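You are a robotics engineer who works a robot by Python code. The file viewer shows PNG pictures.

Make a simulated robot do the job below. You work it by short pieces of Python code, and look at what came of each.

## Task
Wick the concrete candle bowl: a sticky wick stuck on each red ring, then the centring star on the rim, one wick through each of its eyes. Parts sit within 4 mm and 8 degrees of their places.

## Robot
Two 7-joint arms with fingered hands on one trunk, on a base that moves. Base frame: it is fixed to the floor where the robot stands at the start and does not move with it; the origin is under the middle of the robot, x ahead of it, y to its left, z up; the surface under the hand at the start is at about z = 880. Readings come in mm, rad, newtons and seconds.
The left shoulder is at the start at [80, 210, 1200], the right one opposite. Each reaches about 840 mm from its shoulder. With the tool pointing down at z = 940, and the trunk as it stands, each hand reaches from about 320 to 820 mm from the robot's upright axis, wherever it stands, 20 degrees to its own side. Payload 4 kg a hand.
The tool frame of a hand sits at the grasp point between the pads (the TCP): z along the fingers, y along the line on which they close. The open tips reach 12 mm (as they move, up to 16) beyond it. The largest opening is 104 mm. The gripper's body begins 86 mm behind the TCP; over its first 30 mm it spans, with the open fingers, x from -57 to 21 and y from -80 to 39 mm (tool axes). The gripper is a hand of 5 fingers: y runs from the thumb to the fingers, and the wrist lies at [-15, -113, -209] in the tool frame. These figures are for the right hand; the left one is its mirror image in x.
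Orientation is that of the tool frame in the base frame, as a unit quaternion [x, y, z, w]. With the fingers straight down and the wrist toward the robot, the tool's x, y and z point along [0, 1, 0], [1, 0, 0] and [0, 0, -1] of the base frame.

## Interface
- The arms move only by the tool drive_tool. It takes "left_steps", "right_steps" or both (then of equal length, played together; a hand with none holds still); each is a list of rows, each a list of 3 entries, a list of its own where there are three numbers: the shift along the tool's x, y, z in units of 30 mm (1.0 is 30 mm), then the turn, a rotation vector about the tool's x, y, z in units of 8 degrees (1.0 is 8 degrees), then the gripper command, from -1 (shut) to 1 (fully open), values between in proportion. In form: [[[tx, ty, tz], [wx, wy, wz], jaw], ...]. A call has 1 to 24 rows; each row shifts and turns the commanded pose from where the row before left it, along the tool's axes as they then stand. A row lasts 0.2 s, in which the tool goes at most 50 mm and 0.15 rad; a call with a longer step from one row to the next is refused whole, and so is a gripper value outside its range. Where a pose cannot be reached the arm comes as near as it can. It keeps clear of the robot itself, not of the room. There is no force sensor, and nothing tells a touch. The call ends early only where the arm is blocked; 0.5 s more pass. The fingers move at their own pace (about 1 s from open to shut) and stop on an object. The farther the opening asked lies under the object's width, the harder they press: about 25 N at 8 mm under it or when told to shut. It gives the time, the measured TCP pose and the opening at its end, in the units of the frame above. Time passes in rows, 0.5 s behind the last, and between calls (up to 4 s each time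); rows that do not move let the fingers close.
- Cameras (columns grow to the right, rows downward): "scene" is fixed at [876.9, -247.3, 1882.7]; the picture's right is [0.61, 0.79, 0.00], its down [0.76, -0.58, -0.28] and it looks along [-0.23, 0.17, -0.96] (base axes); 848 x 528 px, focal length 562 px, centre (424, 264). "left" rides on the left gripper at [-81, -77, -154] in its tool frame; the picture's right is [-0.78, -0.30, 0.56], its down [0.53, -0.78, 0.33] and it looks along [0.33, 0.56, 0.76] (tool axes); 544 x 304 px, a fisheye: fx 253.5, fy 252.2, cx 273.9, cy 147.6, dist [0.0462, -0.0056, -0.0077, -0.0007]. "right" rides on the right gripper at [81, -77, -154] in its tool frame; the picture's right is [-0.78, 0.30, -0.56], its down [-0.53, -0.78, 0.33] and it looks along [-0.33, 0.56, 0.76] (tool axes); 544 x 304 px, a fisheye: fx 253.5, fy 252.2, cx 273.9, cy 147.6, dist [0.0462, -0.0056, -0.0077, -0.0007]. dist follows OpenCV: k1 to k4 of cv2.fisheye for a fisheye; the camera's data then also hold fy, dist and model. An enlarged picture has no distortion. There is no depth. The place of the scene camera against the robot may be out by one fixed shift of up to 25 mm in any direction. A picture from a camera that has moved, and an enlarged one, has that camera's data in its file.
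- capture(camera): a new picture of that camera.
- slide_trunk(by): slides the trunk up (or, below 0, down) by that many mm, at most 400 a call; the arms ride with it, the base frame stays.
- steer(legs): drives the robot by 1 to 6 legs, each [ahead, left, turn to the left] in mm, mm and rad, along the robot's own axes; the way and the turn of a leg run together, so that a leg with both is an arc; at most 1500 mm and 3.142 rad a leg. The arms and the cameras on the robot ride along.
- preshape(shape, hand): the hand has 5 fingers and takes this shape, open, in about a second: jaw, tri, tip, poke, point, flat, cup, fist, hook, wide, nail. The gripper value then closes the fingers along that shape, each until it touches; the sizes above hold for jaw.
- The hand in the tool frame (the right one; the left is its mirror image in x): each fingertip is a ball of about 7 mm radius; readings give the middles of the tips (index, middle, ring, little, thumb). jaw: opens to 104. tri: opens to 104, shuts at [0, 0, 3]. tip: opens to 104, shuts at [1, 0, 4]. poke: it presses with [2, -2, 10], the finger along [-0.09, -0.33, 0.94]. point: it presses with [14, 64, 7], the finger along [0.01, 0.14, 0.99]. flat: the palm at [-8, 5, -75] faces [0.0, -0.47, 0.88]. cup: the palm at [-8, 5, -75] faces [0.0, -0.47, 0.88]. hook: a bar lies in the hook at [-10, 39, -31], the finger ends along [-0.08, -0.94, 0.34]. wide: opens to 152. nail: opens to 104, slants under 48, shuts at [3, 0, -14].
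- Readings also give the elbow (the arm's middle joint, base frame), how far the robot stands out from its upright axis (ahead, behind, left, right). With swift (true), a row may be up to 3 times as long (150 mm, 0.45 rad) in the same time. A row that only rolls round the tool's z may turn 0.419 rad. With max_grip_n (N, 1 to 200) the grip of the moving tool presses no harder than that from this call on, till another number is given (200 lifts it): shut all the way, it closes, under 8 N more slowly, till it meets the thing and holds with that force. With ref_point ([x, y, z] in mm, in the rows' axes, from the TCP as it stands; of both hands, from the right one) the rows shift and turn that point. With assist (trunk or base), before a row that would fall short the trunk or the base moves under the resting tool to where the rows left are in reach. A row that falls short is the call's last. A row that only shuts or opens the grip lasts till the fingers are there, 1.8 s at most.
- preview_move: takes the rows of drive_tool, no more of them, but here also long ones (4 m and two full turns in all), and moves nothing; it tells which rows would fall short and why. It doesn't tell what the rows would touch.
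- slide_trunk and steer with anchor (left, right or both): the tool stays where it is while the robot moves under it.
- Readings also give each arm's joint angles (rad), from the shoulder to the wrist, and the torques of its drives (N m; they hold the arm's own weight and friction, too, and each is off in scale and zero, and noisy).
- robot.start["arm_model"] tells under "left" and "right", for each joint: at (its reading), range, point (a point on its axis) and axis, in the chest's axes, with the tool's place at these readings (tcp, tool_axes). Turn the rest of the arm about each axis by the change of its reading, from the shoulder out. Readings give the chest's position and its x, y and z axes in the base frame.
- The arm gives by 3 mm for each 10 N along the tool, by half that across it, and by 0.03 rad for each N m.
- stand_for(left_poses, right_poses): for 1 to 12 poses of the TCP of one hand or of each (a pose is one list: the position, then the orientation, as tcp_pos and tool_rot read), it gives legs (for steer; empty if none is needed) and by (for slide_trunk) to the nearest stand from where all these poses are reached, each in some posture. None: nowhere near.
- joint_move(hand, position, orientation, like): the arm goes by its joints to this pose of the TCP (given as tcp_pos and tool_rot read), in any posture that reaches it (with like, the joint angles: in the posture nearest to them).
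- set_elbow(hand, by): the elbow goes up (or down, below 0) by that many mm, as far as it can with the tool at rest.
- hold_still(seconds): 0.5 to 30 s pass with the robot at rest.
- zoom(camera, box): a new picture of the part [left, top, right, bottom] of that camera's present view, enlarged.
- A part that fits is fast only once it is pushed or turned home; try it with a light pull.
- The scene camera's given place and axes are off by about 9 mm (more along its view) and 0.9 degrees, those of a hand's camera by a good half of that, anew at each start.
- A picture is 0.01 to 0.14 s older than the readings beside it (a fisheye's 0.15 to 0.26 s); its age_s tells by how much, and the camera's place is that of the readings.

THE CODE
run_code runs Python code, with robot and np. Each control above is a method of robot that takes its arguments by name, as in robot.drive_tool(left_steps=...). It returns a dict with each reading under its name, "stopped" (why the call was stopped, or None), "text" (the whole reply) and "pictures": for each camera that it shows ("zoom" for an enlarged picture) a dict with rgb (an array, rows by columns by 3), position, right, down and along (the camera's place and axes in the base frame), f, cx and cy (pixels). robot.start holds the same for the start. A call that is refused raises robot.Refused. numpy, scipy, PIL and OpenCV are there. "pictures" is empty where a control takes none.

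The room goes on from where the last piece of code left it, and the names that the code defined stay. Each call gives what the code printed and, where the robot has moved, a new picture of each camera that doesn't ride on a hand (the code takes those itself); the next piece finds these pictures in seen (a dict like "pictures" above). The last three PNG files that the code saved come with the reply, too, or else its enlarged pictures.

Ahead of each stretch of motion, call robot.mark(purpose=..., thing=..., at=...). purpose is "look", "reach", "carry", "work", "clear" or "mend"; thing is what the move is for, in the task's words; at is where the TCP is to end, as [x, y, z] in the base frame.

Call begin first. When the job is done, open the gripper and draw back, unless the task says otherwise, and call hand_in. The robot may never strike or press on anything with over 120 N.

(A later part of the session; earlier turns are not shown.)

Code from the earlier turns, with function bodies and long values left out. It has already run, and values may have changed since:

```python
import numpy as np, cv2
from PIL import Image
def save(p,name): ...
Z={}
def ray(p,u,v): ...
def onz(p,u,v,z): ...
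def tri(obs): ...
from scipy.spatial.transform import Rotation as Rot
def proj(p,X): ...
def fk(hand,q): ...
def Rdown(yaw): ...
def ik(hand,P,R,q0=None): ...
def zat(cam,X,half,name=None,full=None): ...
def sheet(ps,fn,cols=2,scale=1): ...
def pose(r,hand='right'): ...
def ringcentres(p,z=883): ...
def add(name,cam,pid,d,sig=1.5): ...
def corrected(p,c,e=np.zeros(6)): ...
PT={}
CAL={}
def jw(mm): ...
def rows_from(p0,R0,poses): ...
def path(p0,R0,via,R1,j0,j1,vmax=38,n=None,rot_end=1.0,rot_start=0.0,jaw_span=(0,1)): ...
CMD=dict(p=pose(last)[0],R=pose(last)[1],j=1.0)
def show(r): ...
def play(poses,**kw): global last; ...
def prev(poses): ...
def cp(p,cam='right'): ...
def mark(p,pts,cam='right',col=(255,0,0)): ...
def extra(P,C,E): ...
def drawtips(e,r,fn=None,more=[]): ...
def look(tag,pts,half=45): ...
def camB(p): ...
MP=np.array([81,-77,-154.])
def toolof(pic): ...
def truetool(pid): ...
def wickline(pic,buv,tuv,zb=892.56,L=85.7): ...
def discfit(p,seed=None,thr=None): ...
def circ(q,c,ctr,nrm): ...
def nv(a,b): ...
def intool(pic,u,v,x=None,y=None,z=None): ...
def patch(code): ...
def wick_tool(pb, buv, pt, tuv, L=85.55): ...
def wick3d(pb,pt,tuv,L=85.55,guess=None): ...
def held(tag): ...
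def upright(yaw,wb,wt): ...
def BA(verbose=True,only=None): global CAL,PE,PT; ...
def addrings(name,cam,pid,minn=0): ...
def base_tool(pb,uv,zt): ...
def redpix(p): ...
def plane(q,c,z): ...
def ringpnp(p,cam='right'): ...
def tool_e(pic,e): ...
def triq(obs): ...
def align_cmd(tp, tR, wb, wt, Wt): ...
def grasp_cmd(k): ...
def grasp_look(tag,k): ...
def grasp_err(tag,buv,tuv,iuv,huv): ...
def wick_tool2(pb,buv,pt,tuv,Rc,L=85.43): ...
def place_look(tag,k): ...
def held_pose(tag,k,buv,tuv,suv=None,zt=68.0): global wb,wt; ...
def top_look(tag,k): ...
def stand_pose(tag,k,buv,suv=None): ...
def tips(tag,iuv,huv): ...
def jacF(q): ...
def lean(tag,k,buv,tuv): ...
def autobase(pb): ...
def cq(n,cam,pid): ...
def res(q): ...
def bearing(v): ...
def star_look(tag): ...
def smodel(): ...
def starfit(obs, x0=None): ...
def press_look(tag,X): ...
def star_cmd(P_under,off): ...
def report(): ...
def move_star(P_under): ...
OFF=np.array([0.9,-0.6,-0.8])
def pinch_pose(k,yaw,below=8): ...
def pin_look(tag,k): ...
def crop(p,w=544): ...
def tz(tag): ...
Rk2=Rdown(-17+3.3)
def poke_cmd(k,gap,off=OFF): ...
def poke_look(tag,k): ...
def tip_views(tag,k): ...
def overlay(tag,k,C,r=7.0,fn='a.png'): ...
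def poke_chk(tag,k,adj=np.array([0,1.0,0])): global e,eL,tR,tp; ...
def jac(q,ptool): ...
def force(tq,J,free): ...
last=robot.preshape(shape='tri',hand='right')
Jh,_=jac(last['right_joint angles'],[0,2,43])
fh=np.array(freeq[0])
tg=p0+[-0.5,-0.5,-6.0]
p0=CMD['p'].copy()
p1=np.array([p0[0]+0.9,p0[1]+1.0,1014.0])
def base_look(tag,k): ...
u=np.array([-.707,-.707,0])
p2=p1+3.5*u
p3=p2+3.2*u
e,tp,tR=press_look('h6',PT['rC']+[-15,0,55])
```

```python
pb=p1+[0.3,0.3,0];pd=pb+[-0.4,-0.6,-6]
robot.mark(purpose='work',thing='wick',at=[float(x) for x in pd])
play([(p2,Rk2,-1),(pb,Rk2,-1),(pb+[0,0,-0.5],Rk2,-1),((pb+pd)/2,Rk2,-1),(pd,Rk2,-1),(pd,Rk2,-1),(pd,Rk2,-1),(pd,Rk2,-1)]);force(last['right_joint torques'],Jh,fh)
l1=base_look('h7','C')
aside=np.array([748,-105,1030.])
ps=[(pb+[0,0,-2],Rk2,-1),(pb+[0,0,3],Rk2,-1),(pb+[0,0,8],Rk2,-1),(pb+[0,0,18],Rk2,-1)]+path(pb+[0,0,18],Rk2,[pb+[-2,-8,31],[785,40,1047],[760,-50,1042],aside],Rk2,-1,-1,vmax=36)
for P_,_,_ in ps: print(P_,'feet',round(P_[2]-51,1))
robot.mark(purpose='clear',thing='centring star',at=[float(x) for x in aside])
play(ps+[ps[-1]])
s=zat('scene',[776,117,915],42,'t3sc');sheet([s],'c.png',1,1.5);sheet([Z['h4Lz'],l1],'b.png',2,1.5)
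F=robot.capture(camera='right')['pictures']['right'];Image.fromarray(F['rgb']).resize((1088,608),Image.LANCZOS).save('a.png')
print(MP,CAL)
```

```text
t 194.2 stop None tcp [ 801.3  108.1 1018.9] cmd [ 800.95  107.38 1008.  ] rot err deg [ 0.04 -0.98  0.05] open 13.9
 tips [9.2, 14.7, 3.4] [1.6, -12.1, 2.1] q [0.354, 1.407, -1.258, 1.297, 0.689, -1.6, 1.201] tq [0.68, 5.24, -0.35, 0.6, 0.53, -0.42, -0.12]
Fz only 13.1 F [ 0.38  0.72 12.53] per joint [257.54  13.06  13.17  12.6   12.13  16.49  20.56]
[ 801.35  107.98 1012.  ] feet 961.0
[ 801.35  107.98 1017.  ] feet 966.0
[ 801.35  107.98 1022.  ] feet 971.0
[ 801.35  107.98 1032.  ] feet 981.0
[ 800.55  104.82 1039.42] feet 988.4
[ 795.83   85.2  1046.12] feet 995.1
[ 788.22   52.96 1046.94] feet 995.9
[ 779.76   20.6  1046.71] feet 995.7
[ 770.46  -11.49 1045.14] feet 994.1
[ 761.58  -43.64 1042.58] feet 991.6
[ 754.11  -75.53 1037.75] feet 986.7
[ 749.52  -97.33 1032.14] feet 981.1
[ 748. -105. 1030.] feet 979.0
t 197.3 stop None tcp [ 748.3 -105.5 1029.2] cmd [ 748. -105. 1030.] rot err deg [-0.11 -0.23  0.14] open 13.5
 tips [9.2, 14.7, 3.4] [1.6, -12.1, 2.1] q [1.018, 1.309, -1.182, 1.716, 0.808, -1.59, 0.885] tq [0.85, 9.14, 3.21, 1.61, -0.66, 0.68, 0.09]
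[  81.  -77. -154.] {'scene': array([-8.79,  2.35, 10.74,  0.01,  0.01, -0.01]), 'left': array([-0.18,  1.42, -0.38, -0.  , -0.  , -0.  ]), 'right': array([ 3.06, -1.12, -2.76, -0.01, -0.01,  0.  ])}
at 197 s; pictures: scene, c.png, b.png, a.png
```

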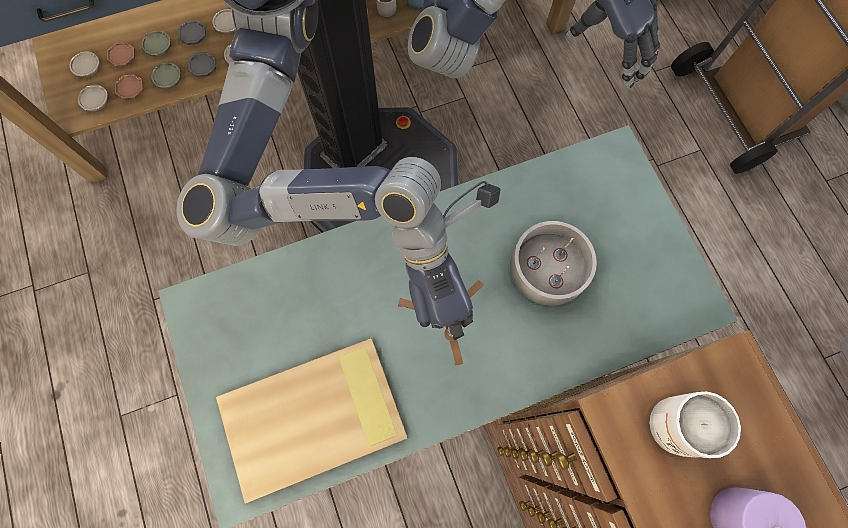

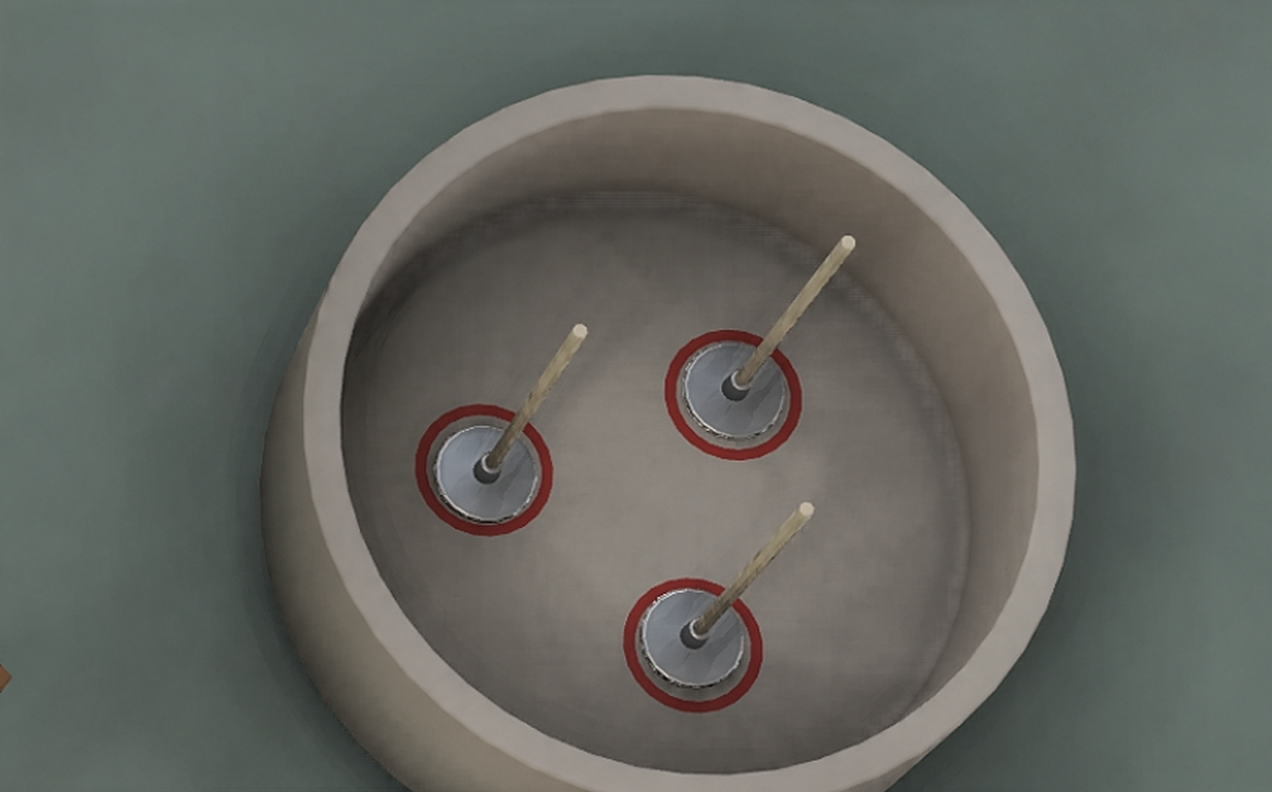

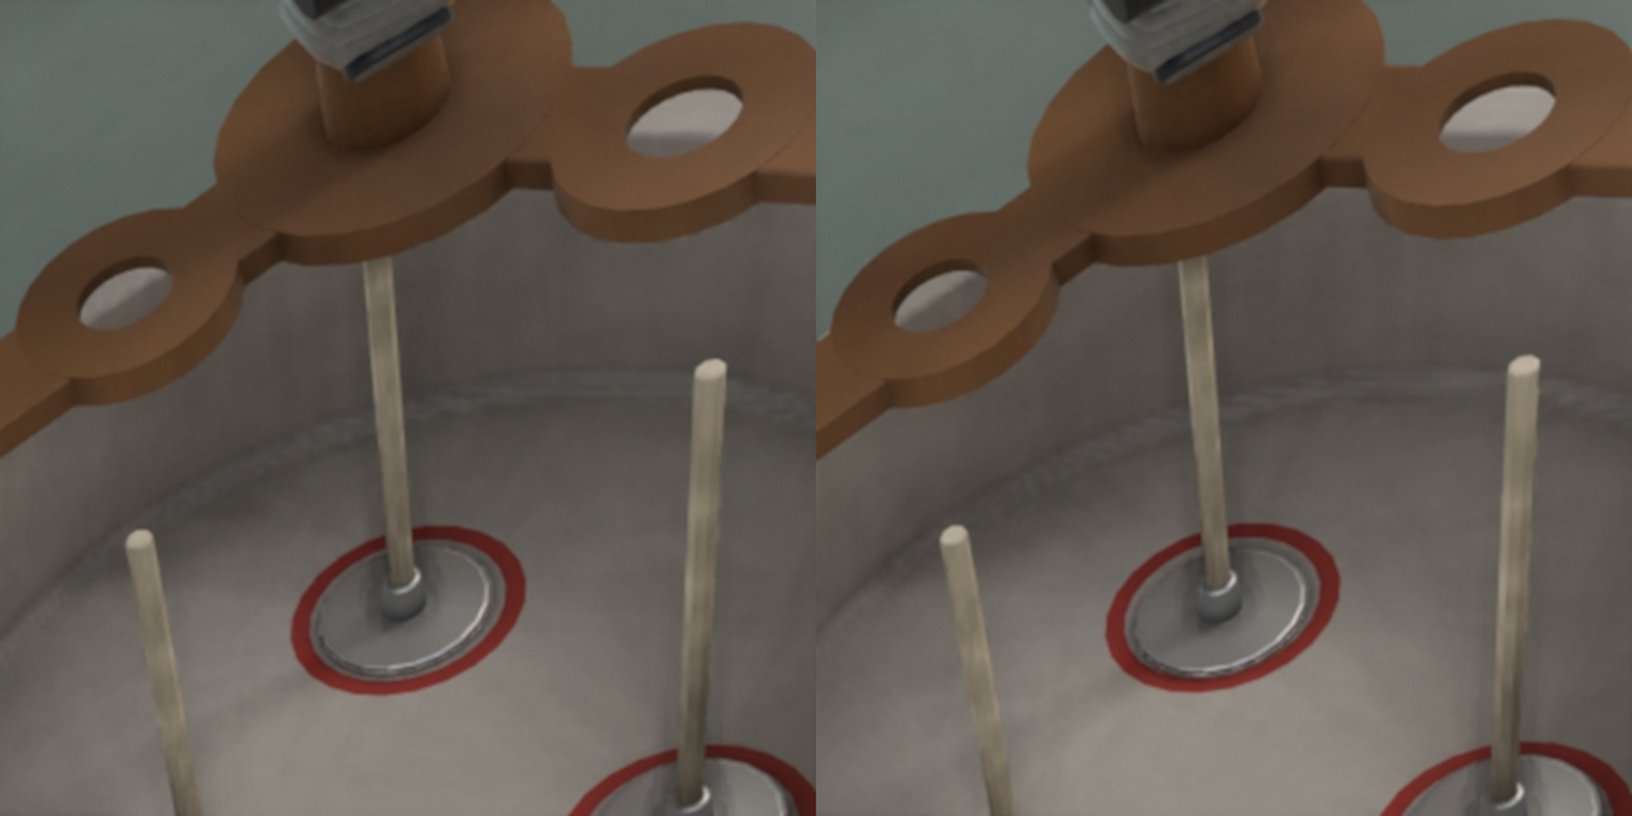

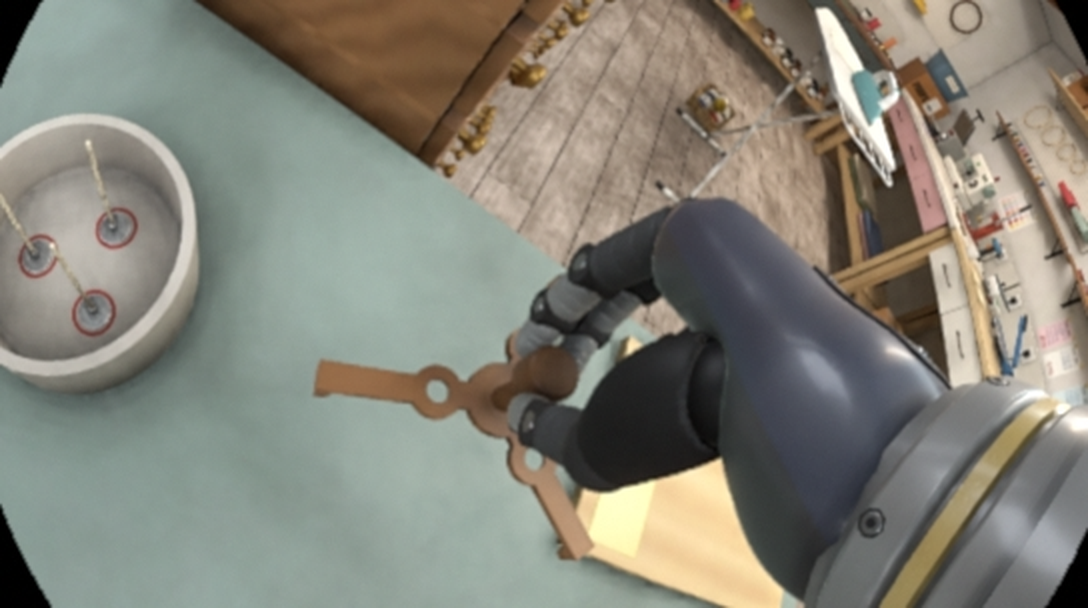

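```python
S=robot.capture(camera='scene')['pictures']['scene'];qS=corrected(S,CAL['scene'],PE['s'])
for n,uv,z in (('board corner',(372,339),892),('board corner2',(407,438),892),('table far edge',(737,322),880),('table far edge',(490,421),880),('table near',(630,127),880),('table near',(160,291),880)):
    print(n,onz(qS,*uv,z))
nP=np.array([0,-0.47,0.88]);nP/=np.linalg.norm(nP)
th=np.degrees(np.arctan2(0.47,0.88))
def Rpalm(yaw,pitch=0): return Rdown(yaw)@Rot.from_euler('x',-(th-pitch),degrees=True).as_matrix()
RB=Rpalm(11);print(RB@nP,RB@np.array([0,106,-19.])-RB@np.array([-8,5,-75.]))
PALM=np.array([-24,5,-75.])
pB=PT['wB']-RB@PALM-OFF;print(pB,'wrist',pB+RB@np.array([-15,-113,-209.]),'cam',pB+RB@MP,'finger end',pB+RB@np.array([-10,113,-15.]))
TS=np.array([750,-75,929.8])
ps=path(CMD['p'],Rk2,[TS+[0,-3,30],TS],Rk2,-1,-1,n=6)
up=np.array([752,-40,1000.])
ps2=path(TS,Rk2,[TS+[0,0,30],up],Rpalm(0,20),1,1,n=5,rot_start=.35)+path(up,Rpalm(0,20),[pB+[-5,-90,45],pB+[0,-15,25],pB+[0,0,8]],RB,1,1,n=8,rot_end=.7)+[(pB-[0,0,25],RB,1)]
pv=prev(ps+ps2)
```

```text
board corner [ 692.09 -221.37  892.  ]
board corner2 [ 862.42 -269.87  892.  ]
table far edge [1055.79  324.42  880.  ]
table far edge [ 924.33 -140.36  880.  ]
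table near [647.99 439.96 880.  ]
table near [ 390.03 -478.9   880.  ]
[-0.  0. -1.] [111.82  29.89  -1.81]
[794.96 176.21 911.09] wrist [ 603.32  123.68 1042.21] cam [ 641.61  228.92 1010.65] finger end [887.77 184.06 977.56]
20 every row is in reach
right fingertips at the last pose, as now bent (base frame): [[809.0, 187.0, 889.0], [812.0, 171.0, 890.0], [766.0, 144.0, 940.0], [765.0, 132.0, 945.0], [786.0, 175.0, 878.0]]
at 197 s; pictures: scene
```

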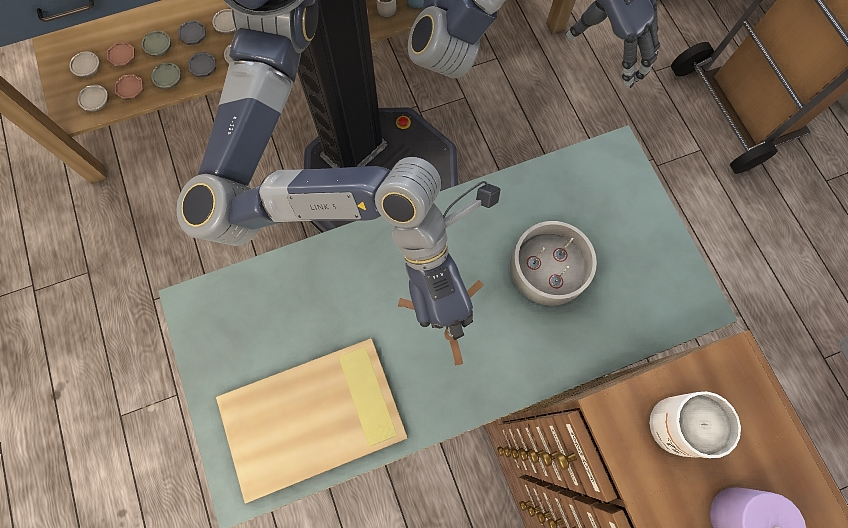

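```python
robot.mark(purpose='mend',thing='centring star',at=[float(x) for x in TS])
ps=path(CMD['p'],Rk2,[TS+[0,-3,32],TS+[0,0,3]],Rk2,-1,-1,n=6)+[(TS,Rk2,-1),(TS,Rk2,-1),(TS,Rk2,-1)]
play(ps)
F=robot.capture(camera='right')['pictures']['right'];p,R=toolof(F);zat('right',p+R@np.array([1,0,28.]),60,'t4s',F)
robot.mark(purpose='clear',thing='centring star',at=[float(x) for x in up])
play([(TS+[0,0,.5],Rk2,jw(30)),(TS+[0,0,.5],Rk2,jw(30))]+path(TS+[0,0,.5],Rk2,[TS+[0,0,32],up],Rpalm(0,16),jw(30),jw(30),n=6,rot_start=.35))
robot.mark(purpose='reach',thing='wick',at=[float(x) for x in pB+[0,0,8]])
last=robot.preshape(shape='flat',hand='right');CMD['j']=1.0
ft=np.array(last['right_fingertips']);print(ft,'below palm plane',ft@nP+68.4+7,last['right_opening'])
FL=robot.capture(camera='left')['pictures']['left']
l=zat('left',CMD['p']+[0,0,60],50,'flatL',FL);sheet([l],'a.png',1,2)
F=robot.capture(camera='right')['pictures']['right'];Image.fromarray(F['rgb']).resize((1088,608),Image.LANCZOS).save('b.png')
s=zat('scene',CMD['p']+[0,0,60],65,'flatS');sheet([s],'c.png',1,1.5)
```

```text
t 199.2 stop None tcp [751.6 -75.8 930.7] cmd [750.  -75.  929.8] rot err deg [-0.15 -0.55 -0.11] open 13.2
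 tips [9.2, 14.7, 3.4] [1.6, -12.1, 2.1] q [0.998, 1.126, -1.388, 1.698, 0.59, -1.429, 0.993] tq [0.31, 7.87, 2.71, 2.3, -0.4, 0.64, 0.11]
t 202.0 stop None tcp [752.9 -40.7 999.8] cmd [ 752.  -40. 1000.] rot err deg [-0.42  0.01  0.12] open 29.4
 tips [8.8, 21.6, 3.7] [0.1, -22.8, 3.3] q [1.03, 1.183, -1.342, 1.873, 0.583, -1.335, 0.88] tq [0.46, 8.53, 3.52, 1.92, -0.74, 0.75, 0.05]
[[ 12.1  93.9 -22. ]
 [-11.  103.1 -16.7]
 [-33.   88.9 -16.2]
 [-57.1  69.3 -30.6]
 [ 46.9  52.7 -46.6]] below palm plane [11.76 12.1  19.23 15.76  9.47] 96.2
at 203 s; pictures: scene, a.png, b.png, c.png
```

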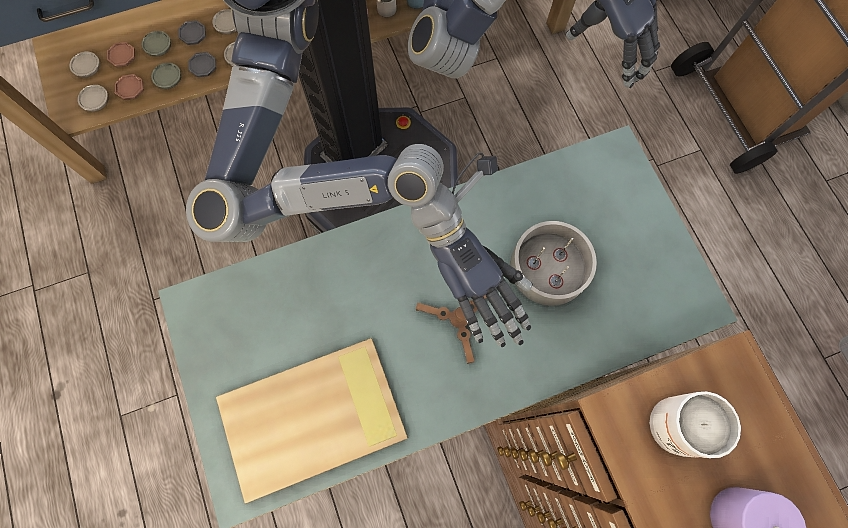

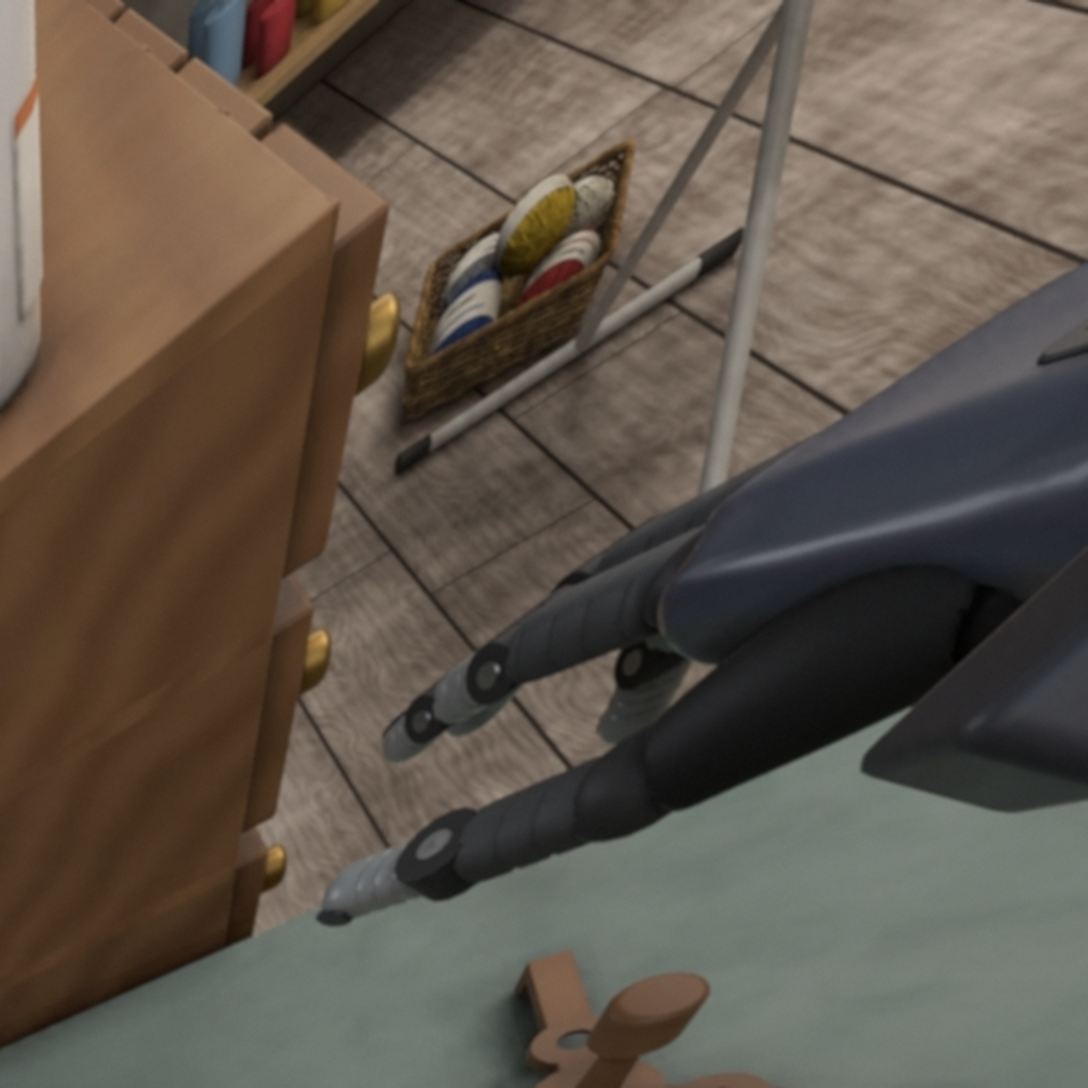

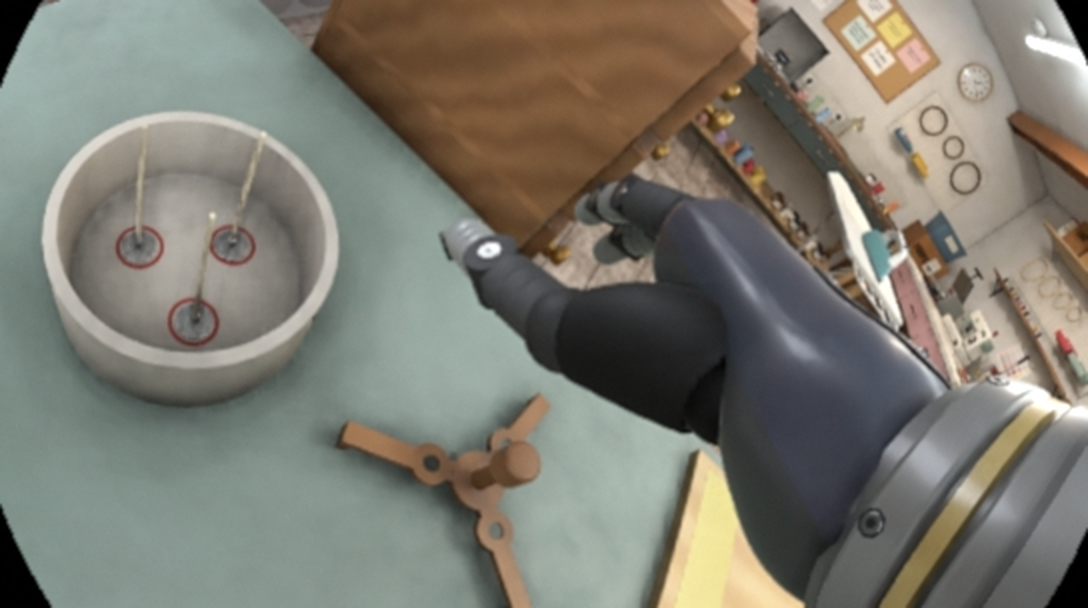

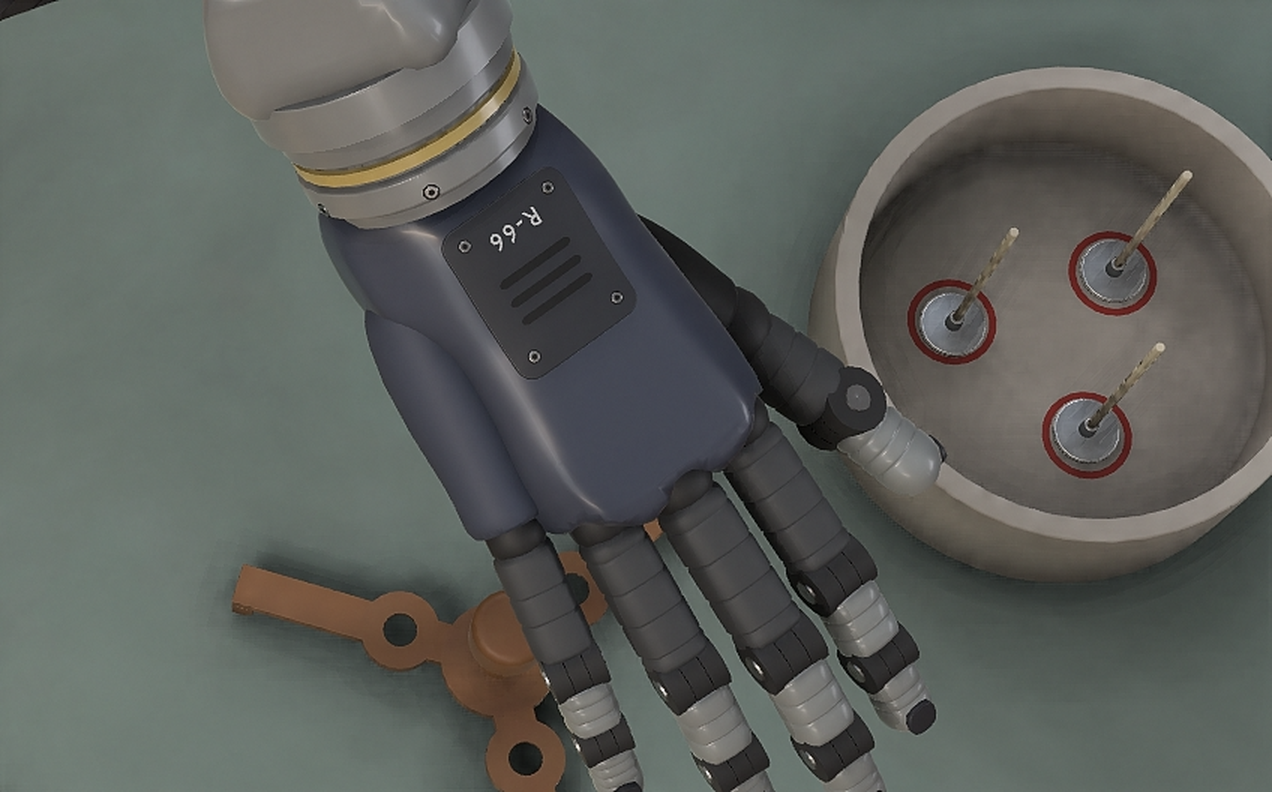

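```python
sP=np.array([0,0.88,0.47]);sP/=np.linalg.norm(sP)
q=corrected(Z['flatS'],CAL['scene'],PE['s']);im=cv2.resize(Z['flatS']['rgb'],None,fx=1.5,fy=1.5,interpolation=cv2.INTER_CUBIC)
p,R=CMD['p']+OFF,CMD['R']
def dot(xt,col,r=4):
    x,y=proj(q,p+R@np.array(xt))[0]*1.5;cv2.circle(im,(int(x),int(y)),r,col,-1)
P0_=np.array([-8,5,-75.])
for s_ in range(-50,51,10):
    for x_ in (-60,-50,-40,-30,-20,-10,0,10,20): dot(P0_*[0,1,1]+[x_,0,0]+s_*sP,(0,255,0),2)
dot(P0_,(255,255,0));T_=np.array([-19,5,-75.])+5*sP;dot(T_,(255,0,0),5)
for sg in (1,-1): dot(T_+[-45,0,0]+26*sg*sP,(0,0,255),5)
for f in last['right_fingertips']: dot(f,(255,0,255))
Image.fromarray(im).save('a.png')
```

```text
at 203 s; pictures: a.png
```

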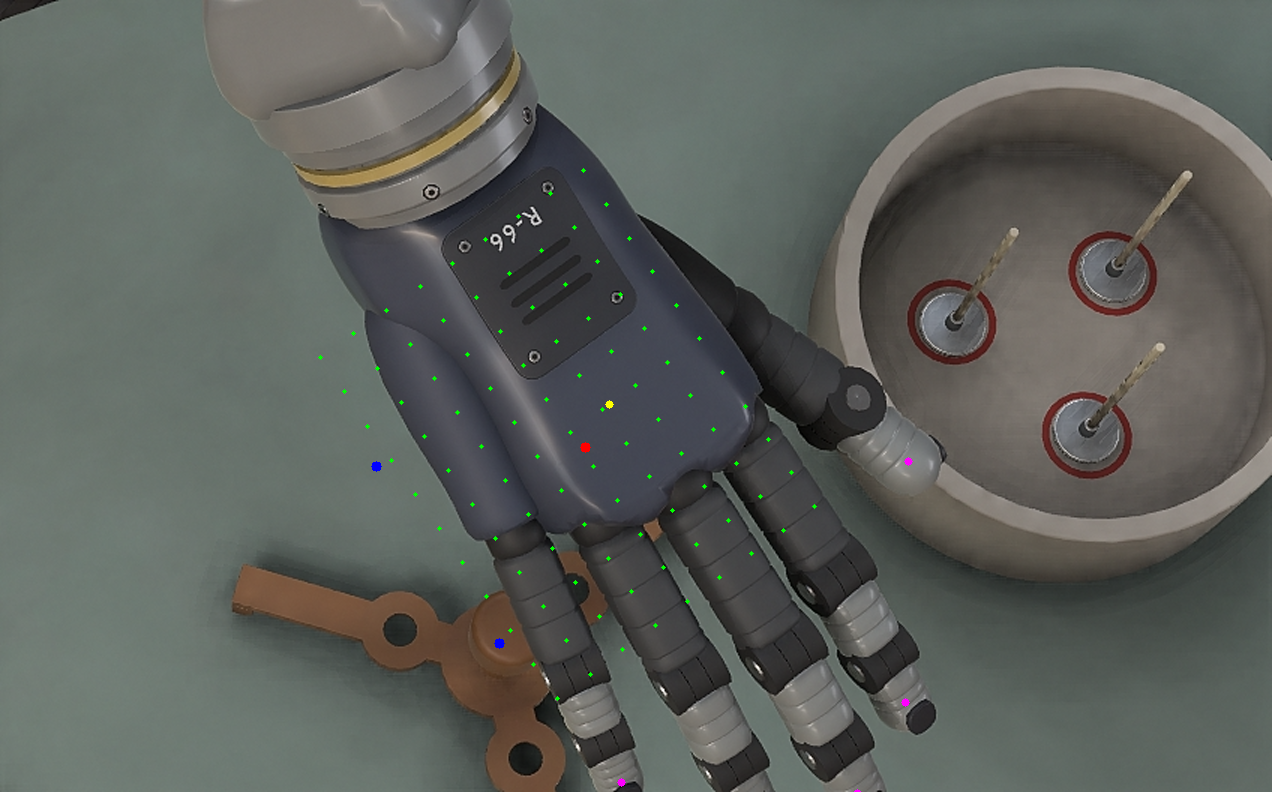

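```python
PALM=np.array([-18,5,-75.])-2*sP
pB=PT['wB']-RB@PALM-OFF;print(pB)
ps=path(CMD['p'],CMD['R'],[pB+[-18,-110,66],pB+[-3,-25,44],pB+[0,0,24],pB+[0,0,7]],RB,1,1,vmax=36,rot_end=.6)
for P_,R_,_ in ps: print(P_+R_@PALM,'thumb',P_+R_@ft[4],'ring',P_+R_@ft[2])
pv=prev(ps)
def palm_look(tag,k,side='left'):
    global e,tp,tR
    F=robot.capture(camera='right')['pictures']['right']
    c=zat('right',[775,120,915],75,tag+'bowl',F)
    l=zat('left',PT['w'+k]-[0,0,35],34,tag+'L');s=zat('scene',[775,117,915],42,tag+'S')
    sheet([c,l],'a.png',2,1.5);sheet([s],'b.png',1,1.5)
if 'every row' in pv['text']:
    robot.mark(purpose='reach',thing='wick',at=[float(x) for x in pB+[0,0,7]])
    play(ps+[ps[-1]]*3);print(last['right_fingertips']);fp=[last['right_joint torques']]
    palm_look('m0','B')
```

```text
[798.06 170.7  911.09]
[ 740.61  -51.57 1073.33] thumb [ 794.77   13.85 1055.82] ring [ 837.56  -65.63 1034.16]
[ 744.27  -33.44 1068.64] thumb [ 797.33   33.44 1053.41] ring [ 842.97  -44.82 1033.13]
[ 749.28   -5.33 1060.92] thumb [ 800.41   63.71 1049.13] ring [ 850.27  -12.52 1031.21]
[ 753.59   24.04 1052.32] thumb [ 802.39   95.23 1043.99] ring [ 856.4    21.27 1028.8 ]
[ 756.88   53.54 1043.5 ] thumb [ 803.07  126.76 1038.5 ] ring [ 860.97   55.22 1026.3 ]
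[ 760.23   83.62 1035.54] thumb [ 804.24  158.29 1032.96] ring [ 864.89   88.69 1023.2 ]
[ 765.15  114.43 1026.62] thumb [ 809.17  189.1  1024.04] ring [ 869.81  119.49 1014.28]
[ 768.61  141.67 1012.17] thumb [ 812.62  216.34 1009.59] ring [873.27 146.74 999.83]
[769.18 146.75 993.74] thumb [813.2  221.42 991.17] ring [873.84 151.81 981.4 ]
[769.18 146.75 986.6 ] thumb [813.2  221.42 984.02] ring [873.84 151.81 974.26]
10 every row is in reach
right fingertips at the last pose, as now bent (base frame): [[868.0, 196.0, 981.0], [883.0, 176.0, 980.0], [875.0, 152.0, 974.0], [856.0, 124.0, 977.0], [814.0, 220.0, 983.0]]
t 205.8 stop None tcp [798.5 170.6 917.8] cmd [798.06 170.7  918.09] rot err deg [ 0.   -0.26  0.12] open 0.0
 tips [13.2, 95.6, -24.1] [40.5, 56.0, -46.8] q [0.487, 0.956, -1.484, 1.515, -0.093, -1.042, 1.25] tq [0.6, 8.52, 2.79, 3.84, -0.93, 0.65, 0.01]
[[13.2, 95.6, -24.1], [-10.4, 106.9, -19.5], [-33.2, 97.9, -23.8], [-55.4, 74.9, -36.0], [40.5, 56.0, -46.8]]
at 206 s; pictures: scene, a.png, b.png
```

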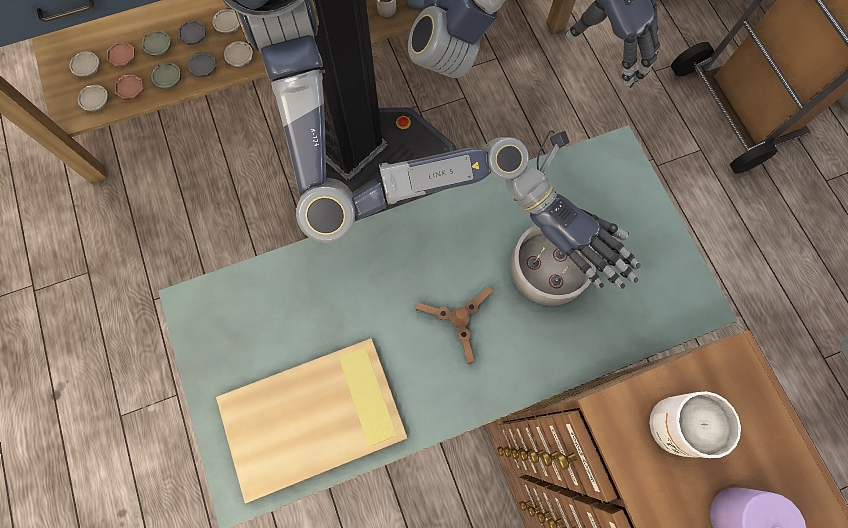

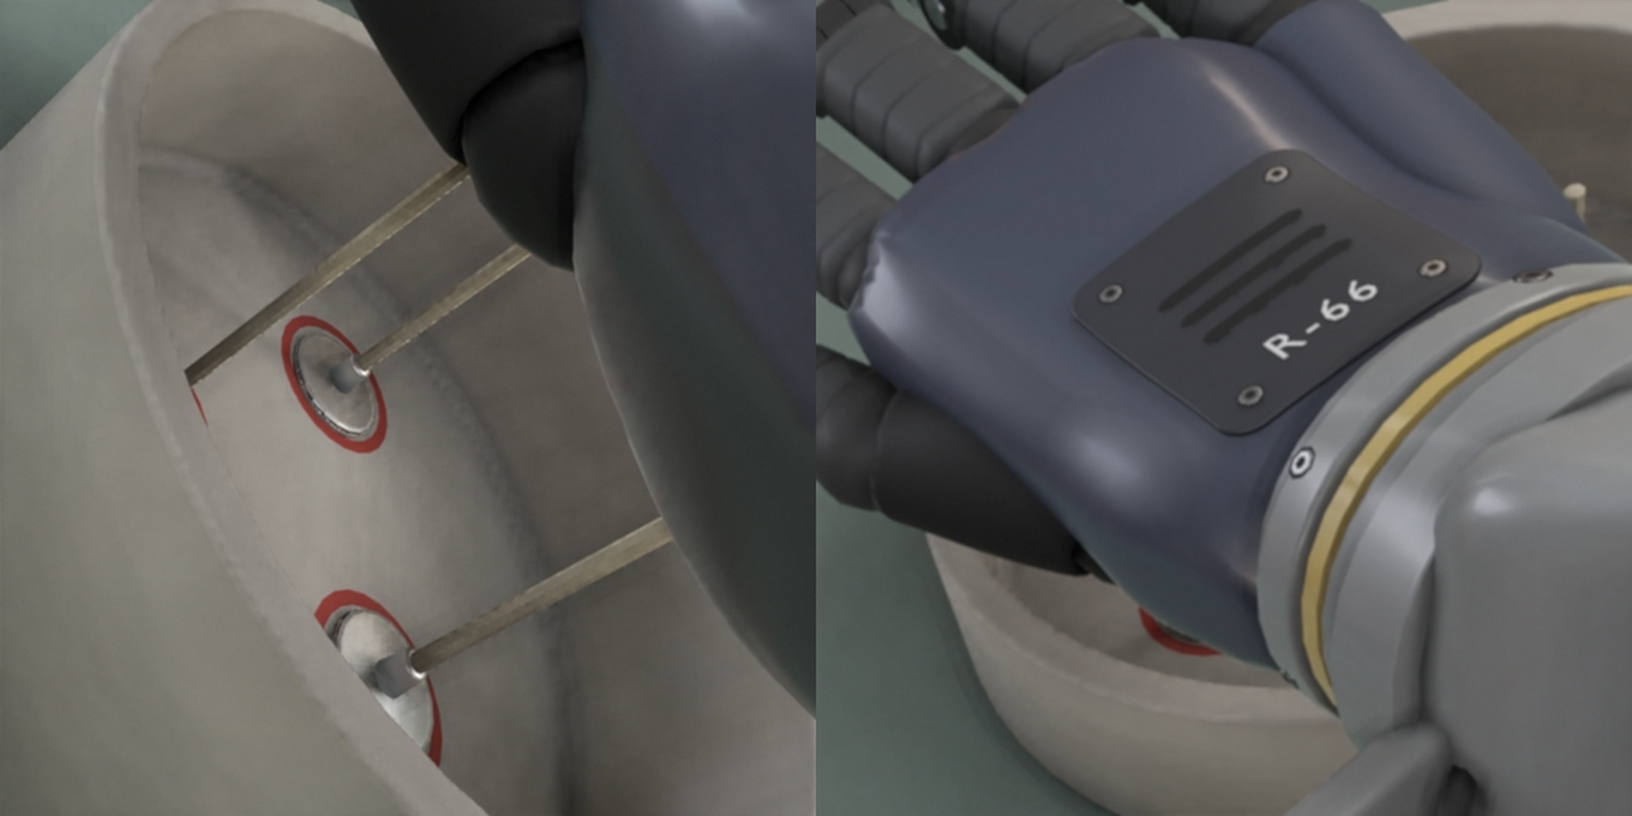

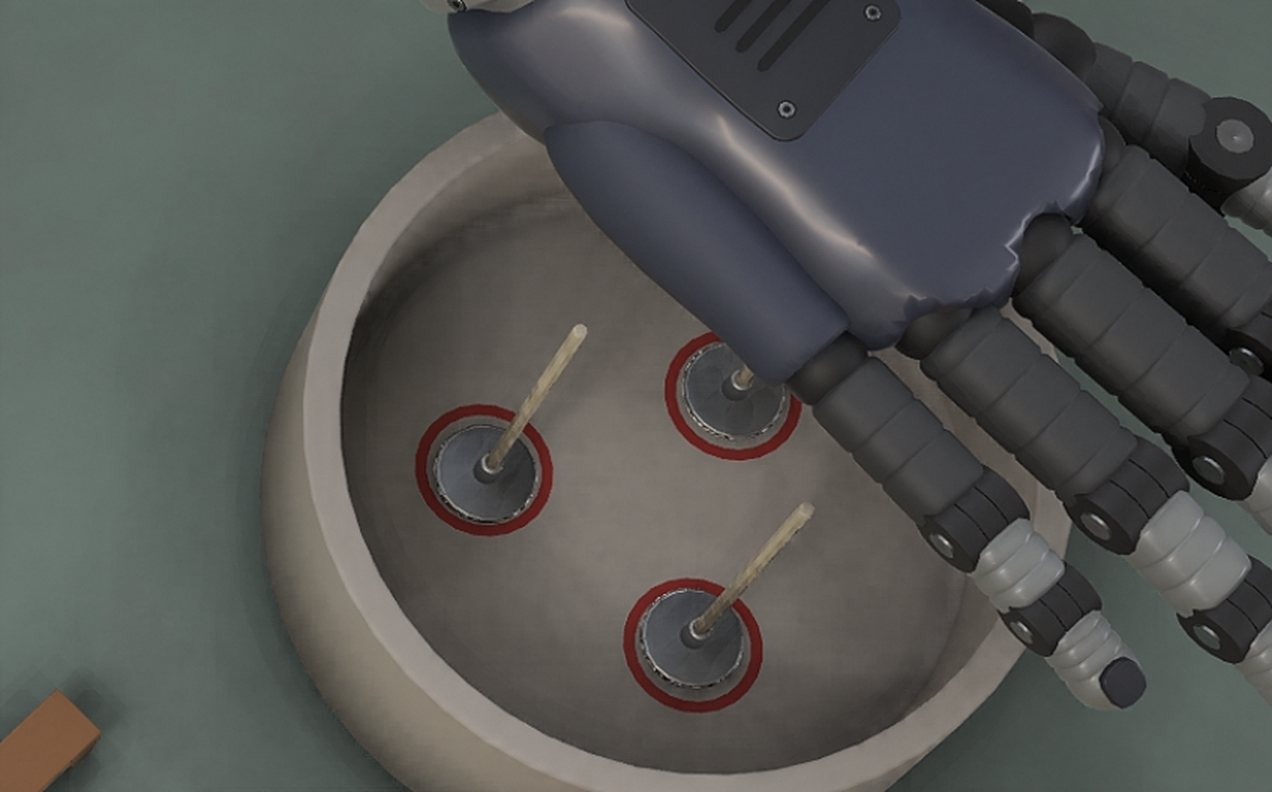

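```python
Jp,_=jac(last['right_joint angles'],PALM);fpm=np.array(fp[0]);print(Jp)
def palm_chk(tag,k,cam='right'):
    F=robot.capture(camera=cam)['pictures'][cam]
    c=zat(cam,[775,120,915],75,tag+'bowl',F);ee=ringpnp(c,cam)
    if cam=='right': t_,R_=tool_e(F,ee);print('palm point - top',t_+R_@PALM-PT['w'+k],'true-cmd',t_-CMD['p'])
    a=zat(cam,PT['w'+k]-[0,0,45],42,tag+'st',F);q=corrected(a,CAL[cam],ee);im=cv2.resize(a['rgb'],None,fx=1.5,fy=1.5,interpolation=cv2.INTER_CUBIC)
    for kk in 'ABC':
        for x,y in proj(q,np.array([PT['w'+kk]-[0,0,z] for z in range(0,86,5)]))*1.5: cv2.circle(im,(int(x),int(y)),2,(0,0,255),-1)
    s=zat('scene',PT['r'+k],13,tag+'S');sheet([im,cv2.resize(s['rgb'][:,152:696],None,fx=1.5,fy=1.5,interpolation=cv2.INTER_CUBIC)],'a.png',2,1)
PT['wC']=onz(corrected(Z['t3sc'],CAL['scene'],PE['s']),806.5/1.5,509/1.5,978.8);print(PT['wC']-PT['rC'])
robot.mark(purpose='work',thing='wick',at=[float(x) for x in pB-[0,0,2]])
play([(pB+[0,0,dz],RB,1) for dz in (4,1,-2,-2,-2,-2)]);force(last['right_joint torques'],Jp,fpm)
palm_chk('m1','B')
```

```text
[[ 0.21  0.2   0.18 -0.24 -0.06 -0.01  0.  ]
 [-0.49 -0.07 -0.12  0.24  0.03  0.17 -0.01]
 [ 0.    0.4   0.29  0.23 -0.14  0.05 -0.  ]]
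[-1.17  0.56 86.9 ]
t 207.1 stop None tcp [801.  170.7 909.1] cmd [798.06 170.7  909.09] rot err deg [ 0.   -0.26  0.12] open 0.0
 tips [13.2, 95.6, -24.1] [40.5, 56.0, -46.8] q [0.487, 0.939, -1.489, 1.499, -0.115, -1.025, 1.26] tq [0.68, 9.36, 3.08, 3.86, -0.97, 0.53, 0.03]
Fz only -0.2 F [ 0.47  0.83 -0.47] per joint [-234.67   -2.09   -0.99   -0.09   -0.29    2.35    7.3 ]
pnp [ 0.9  -0.34  1.89] [-0.   -0.11 -0.06] rms 0.5620532358081446 1332
palm point - top [ 0.42  0.05 -1.51] true-cmd [ 1.55 -0.47 -0.18]
at 207 s; pictures: scene, a.png
```

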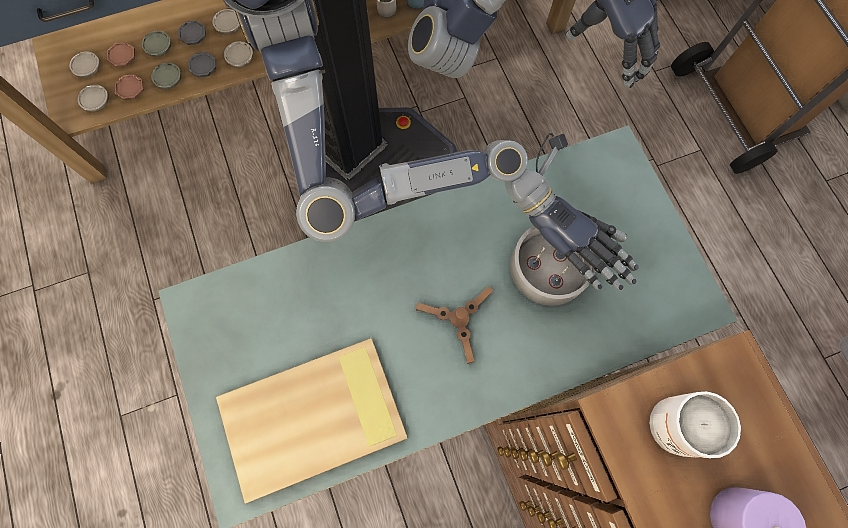

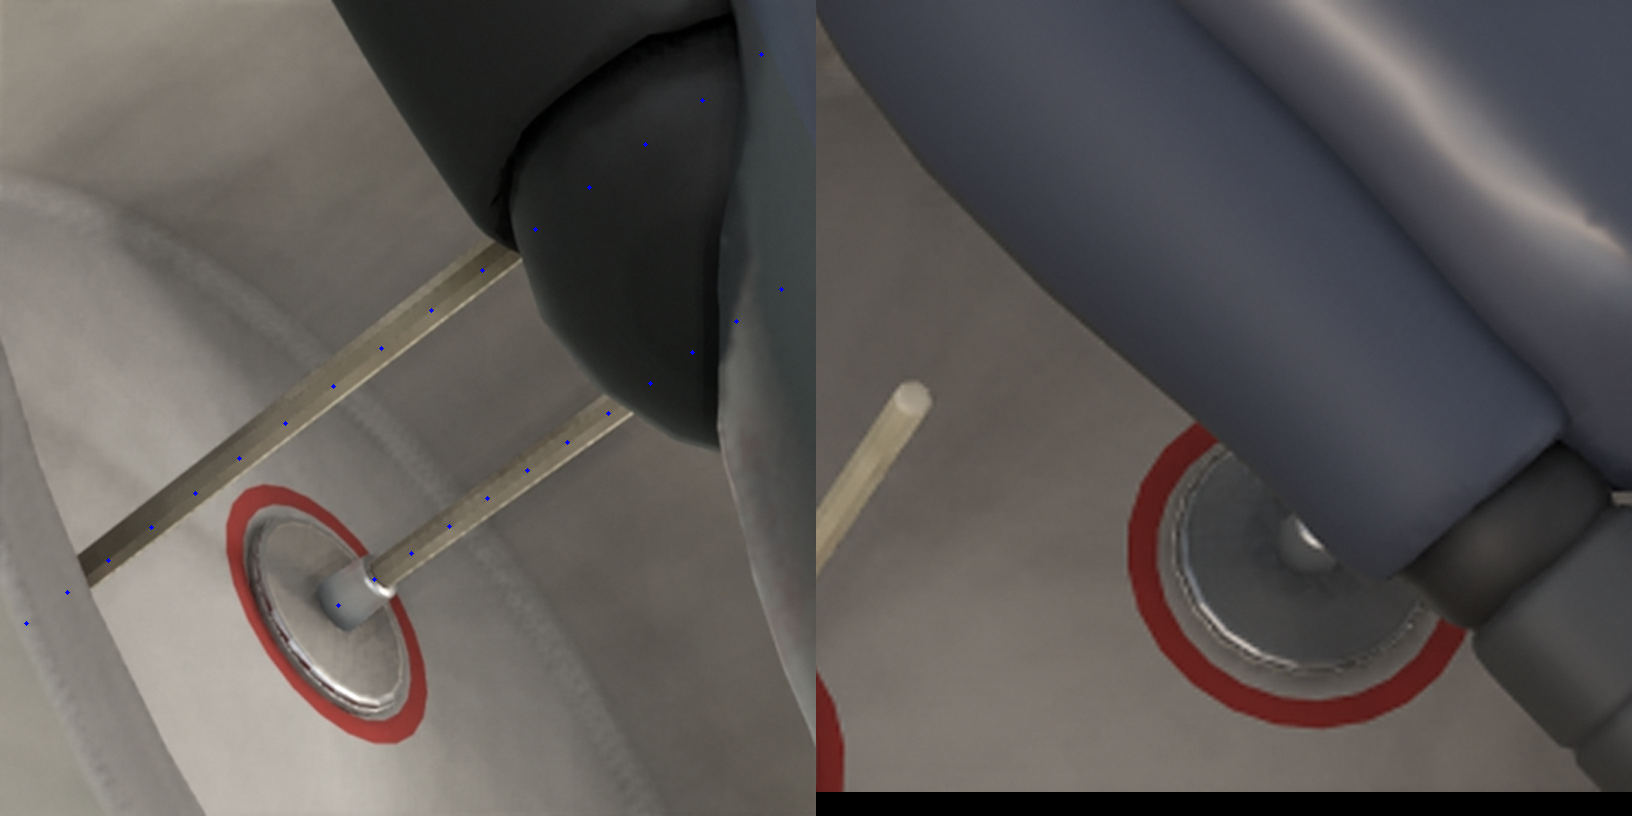

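```python
fp.append(last['right_joint torques']);fpm=np.mean(fp,0)
robot.mark(purpose='work',thing='wick',at=[float(x) for x in pB-[0,0,6]])
play([(pB+[0,0,dz],RB,1) for dz in (-4,-6,-6,-6,-6)]);force(last['right_joint torques'],Jp,fpm)
palm_chk('m2','B')
```

```text
t 208.2 stop None tcp [799.9 170.  905.2] cmd [798.06 170.7  905.09] rot err deg [ 0.   -0.26  0.12] open 0.0
 tips [13.2, 95.6, -24.1] [40.5, 56.0, -46.8] q [0.489, 0.93, -1.492, 1.492, -0.126, -1.018, 1.264] tq [0.6, 8.93, 2.66, 3.98, -0.93, 0.58, 0.05]
Fz only 0.2 F [ 0.7   0.14 -0.07] per joint [117.34   0.02   0.94  -0.56   0.14   0.2   10.95]
pnp [ 0.26 -0.78  0.16] [ 0.   -0.06 -0.04] rms 0.5884338755376297 1241
palm point - top [ 0.42 -0.46 -5.33] true-cmd [ 1.59 -1.    0.01]
at 208 s; pictures: scene, a.png
```

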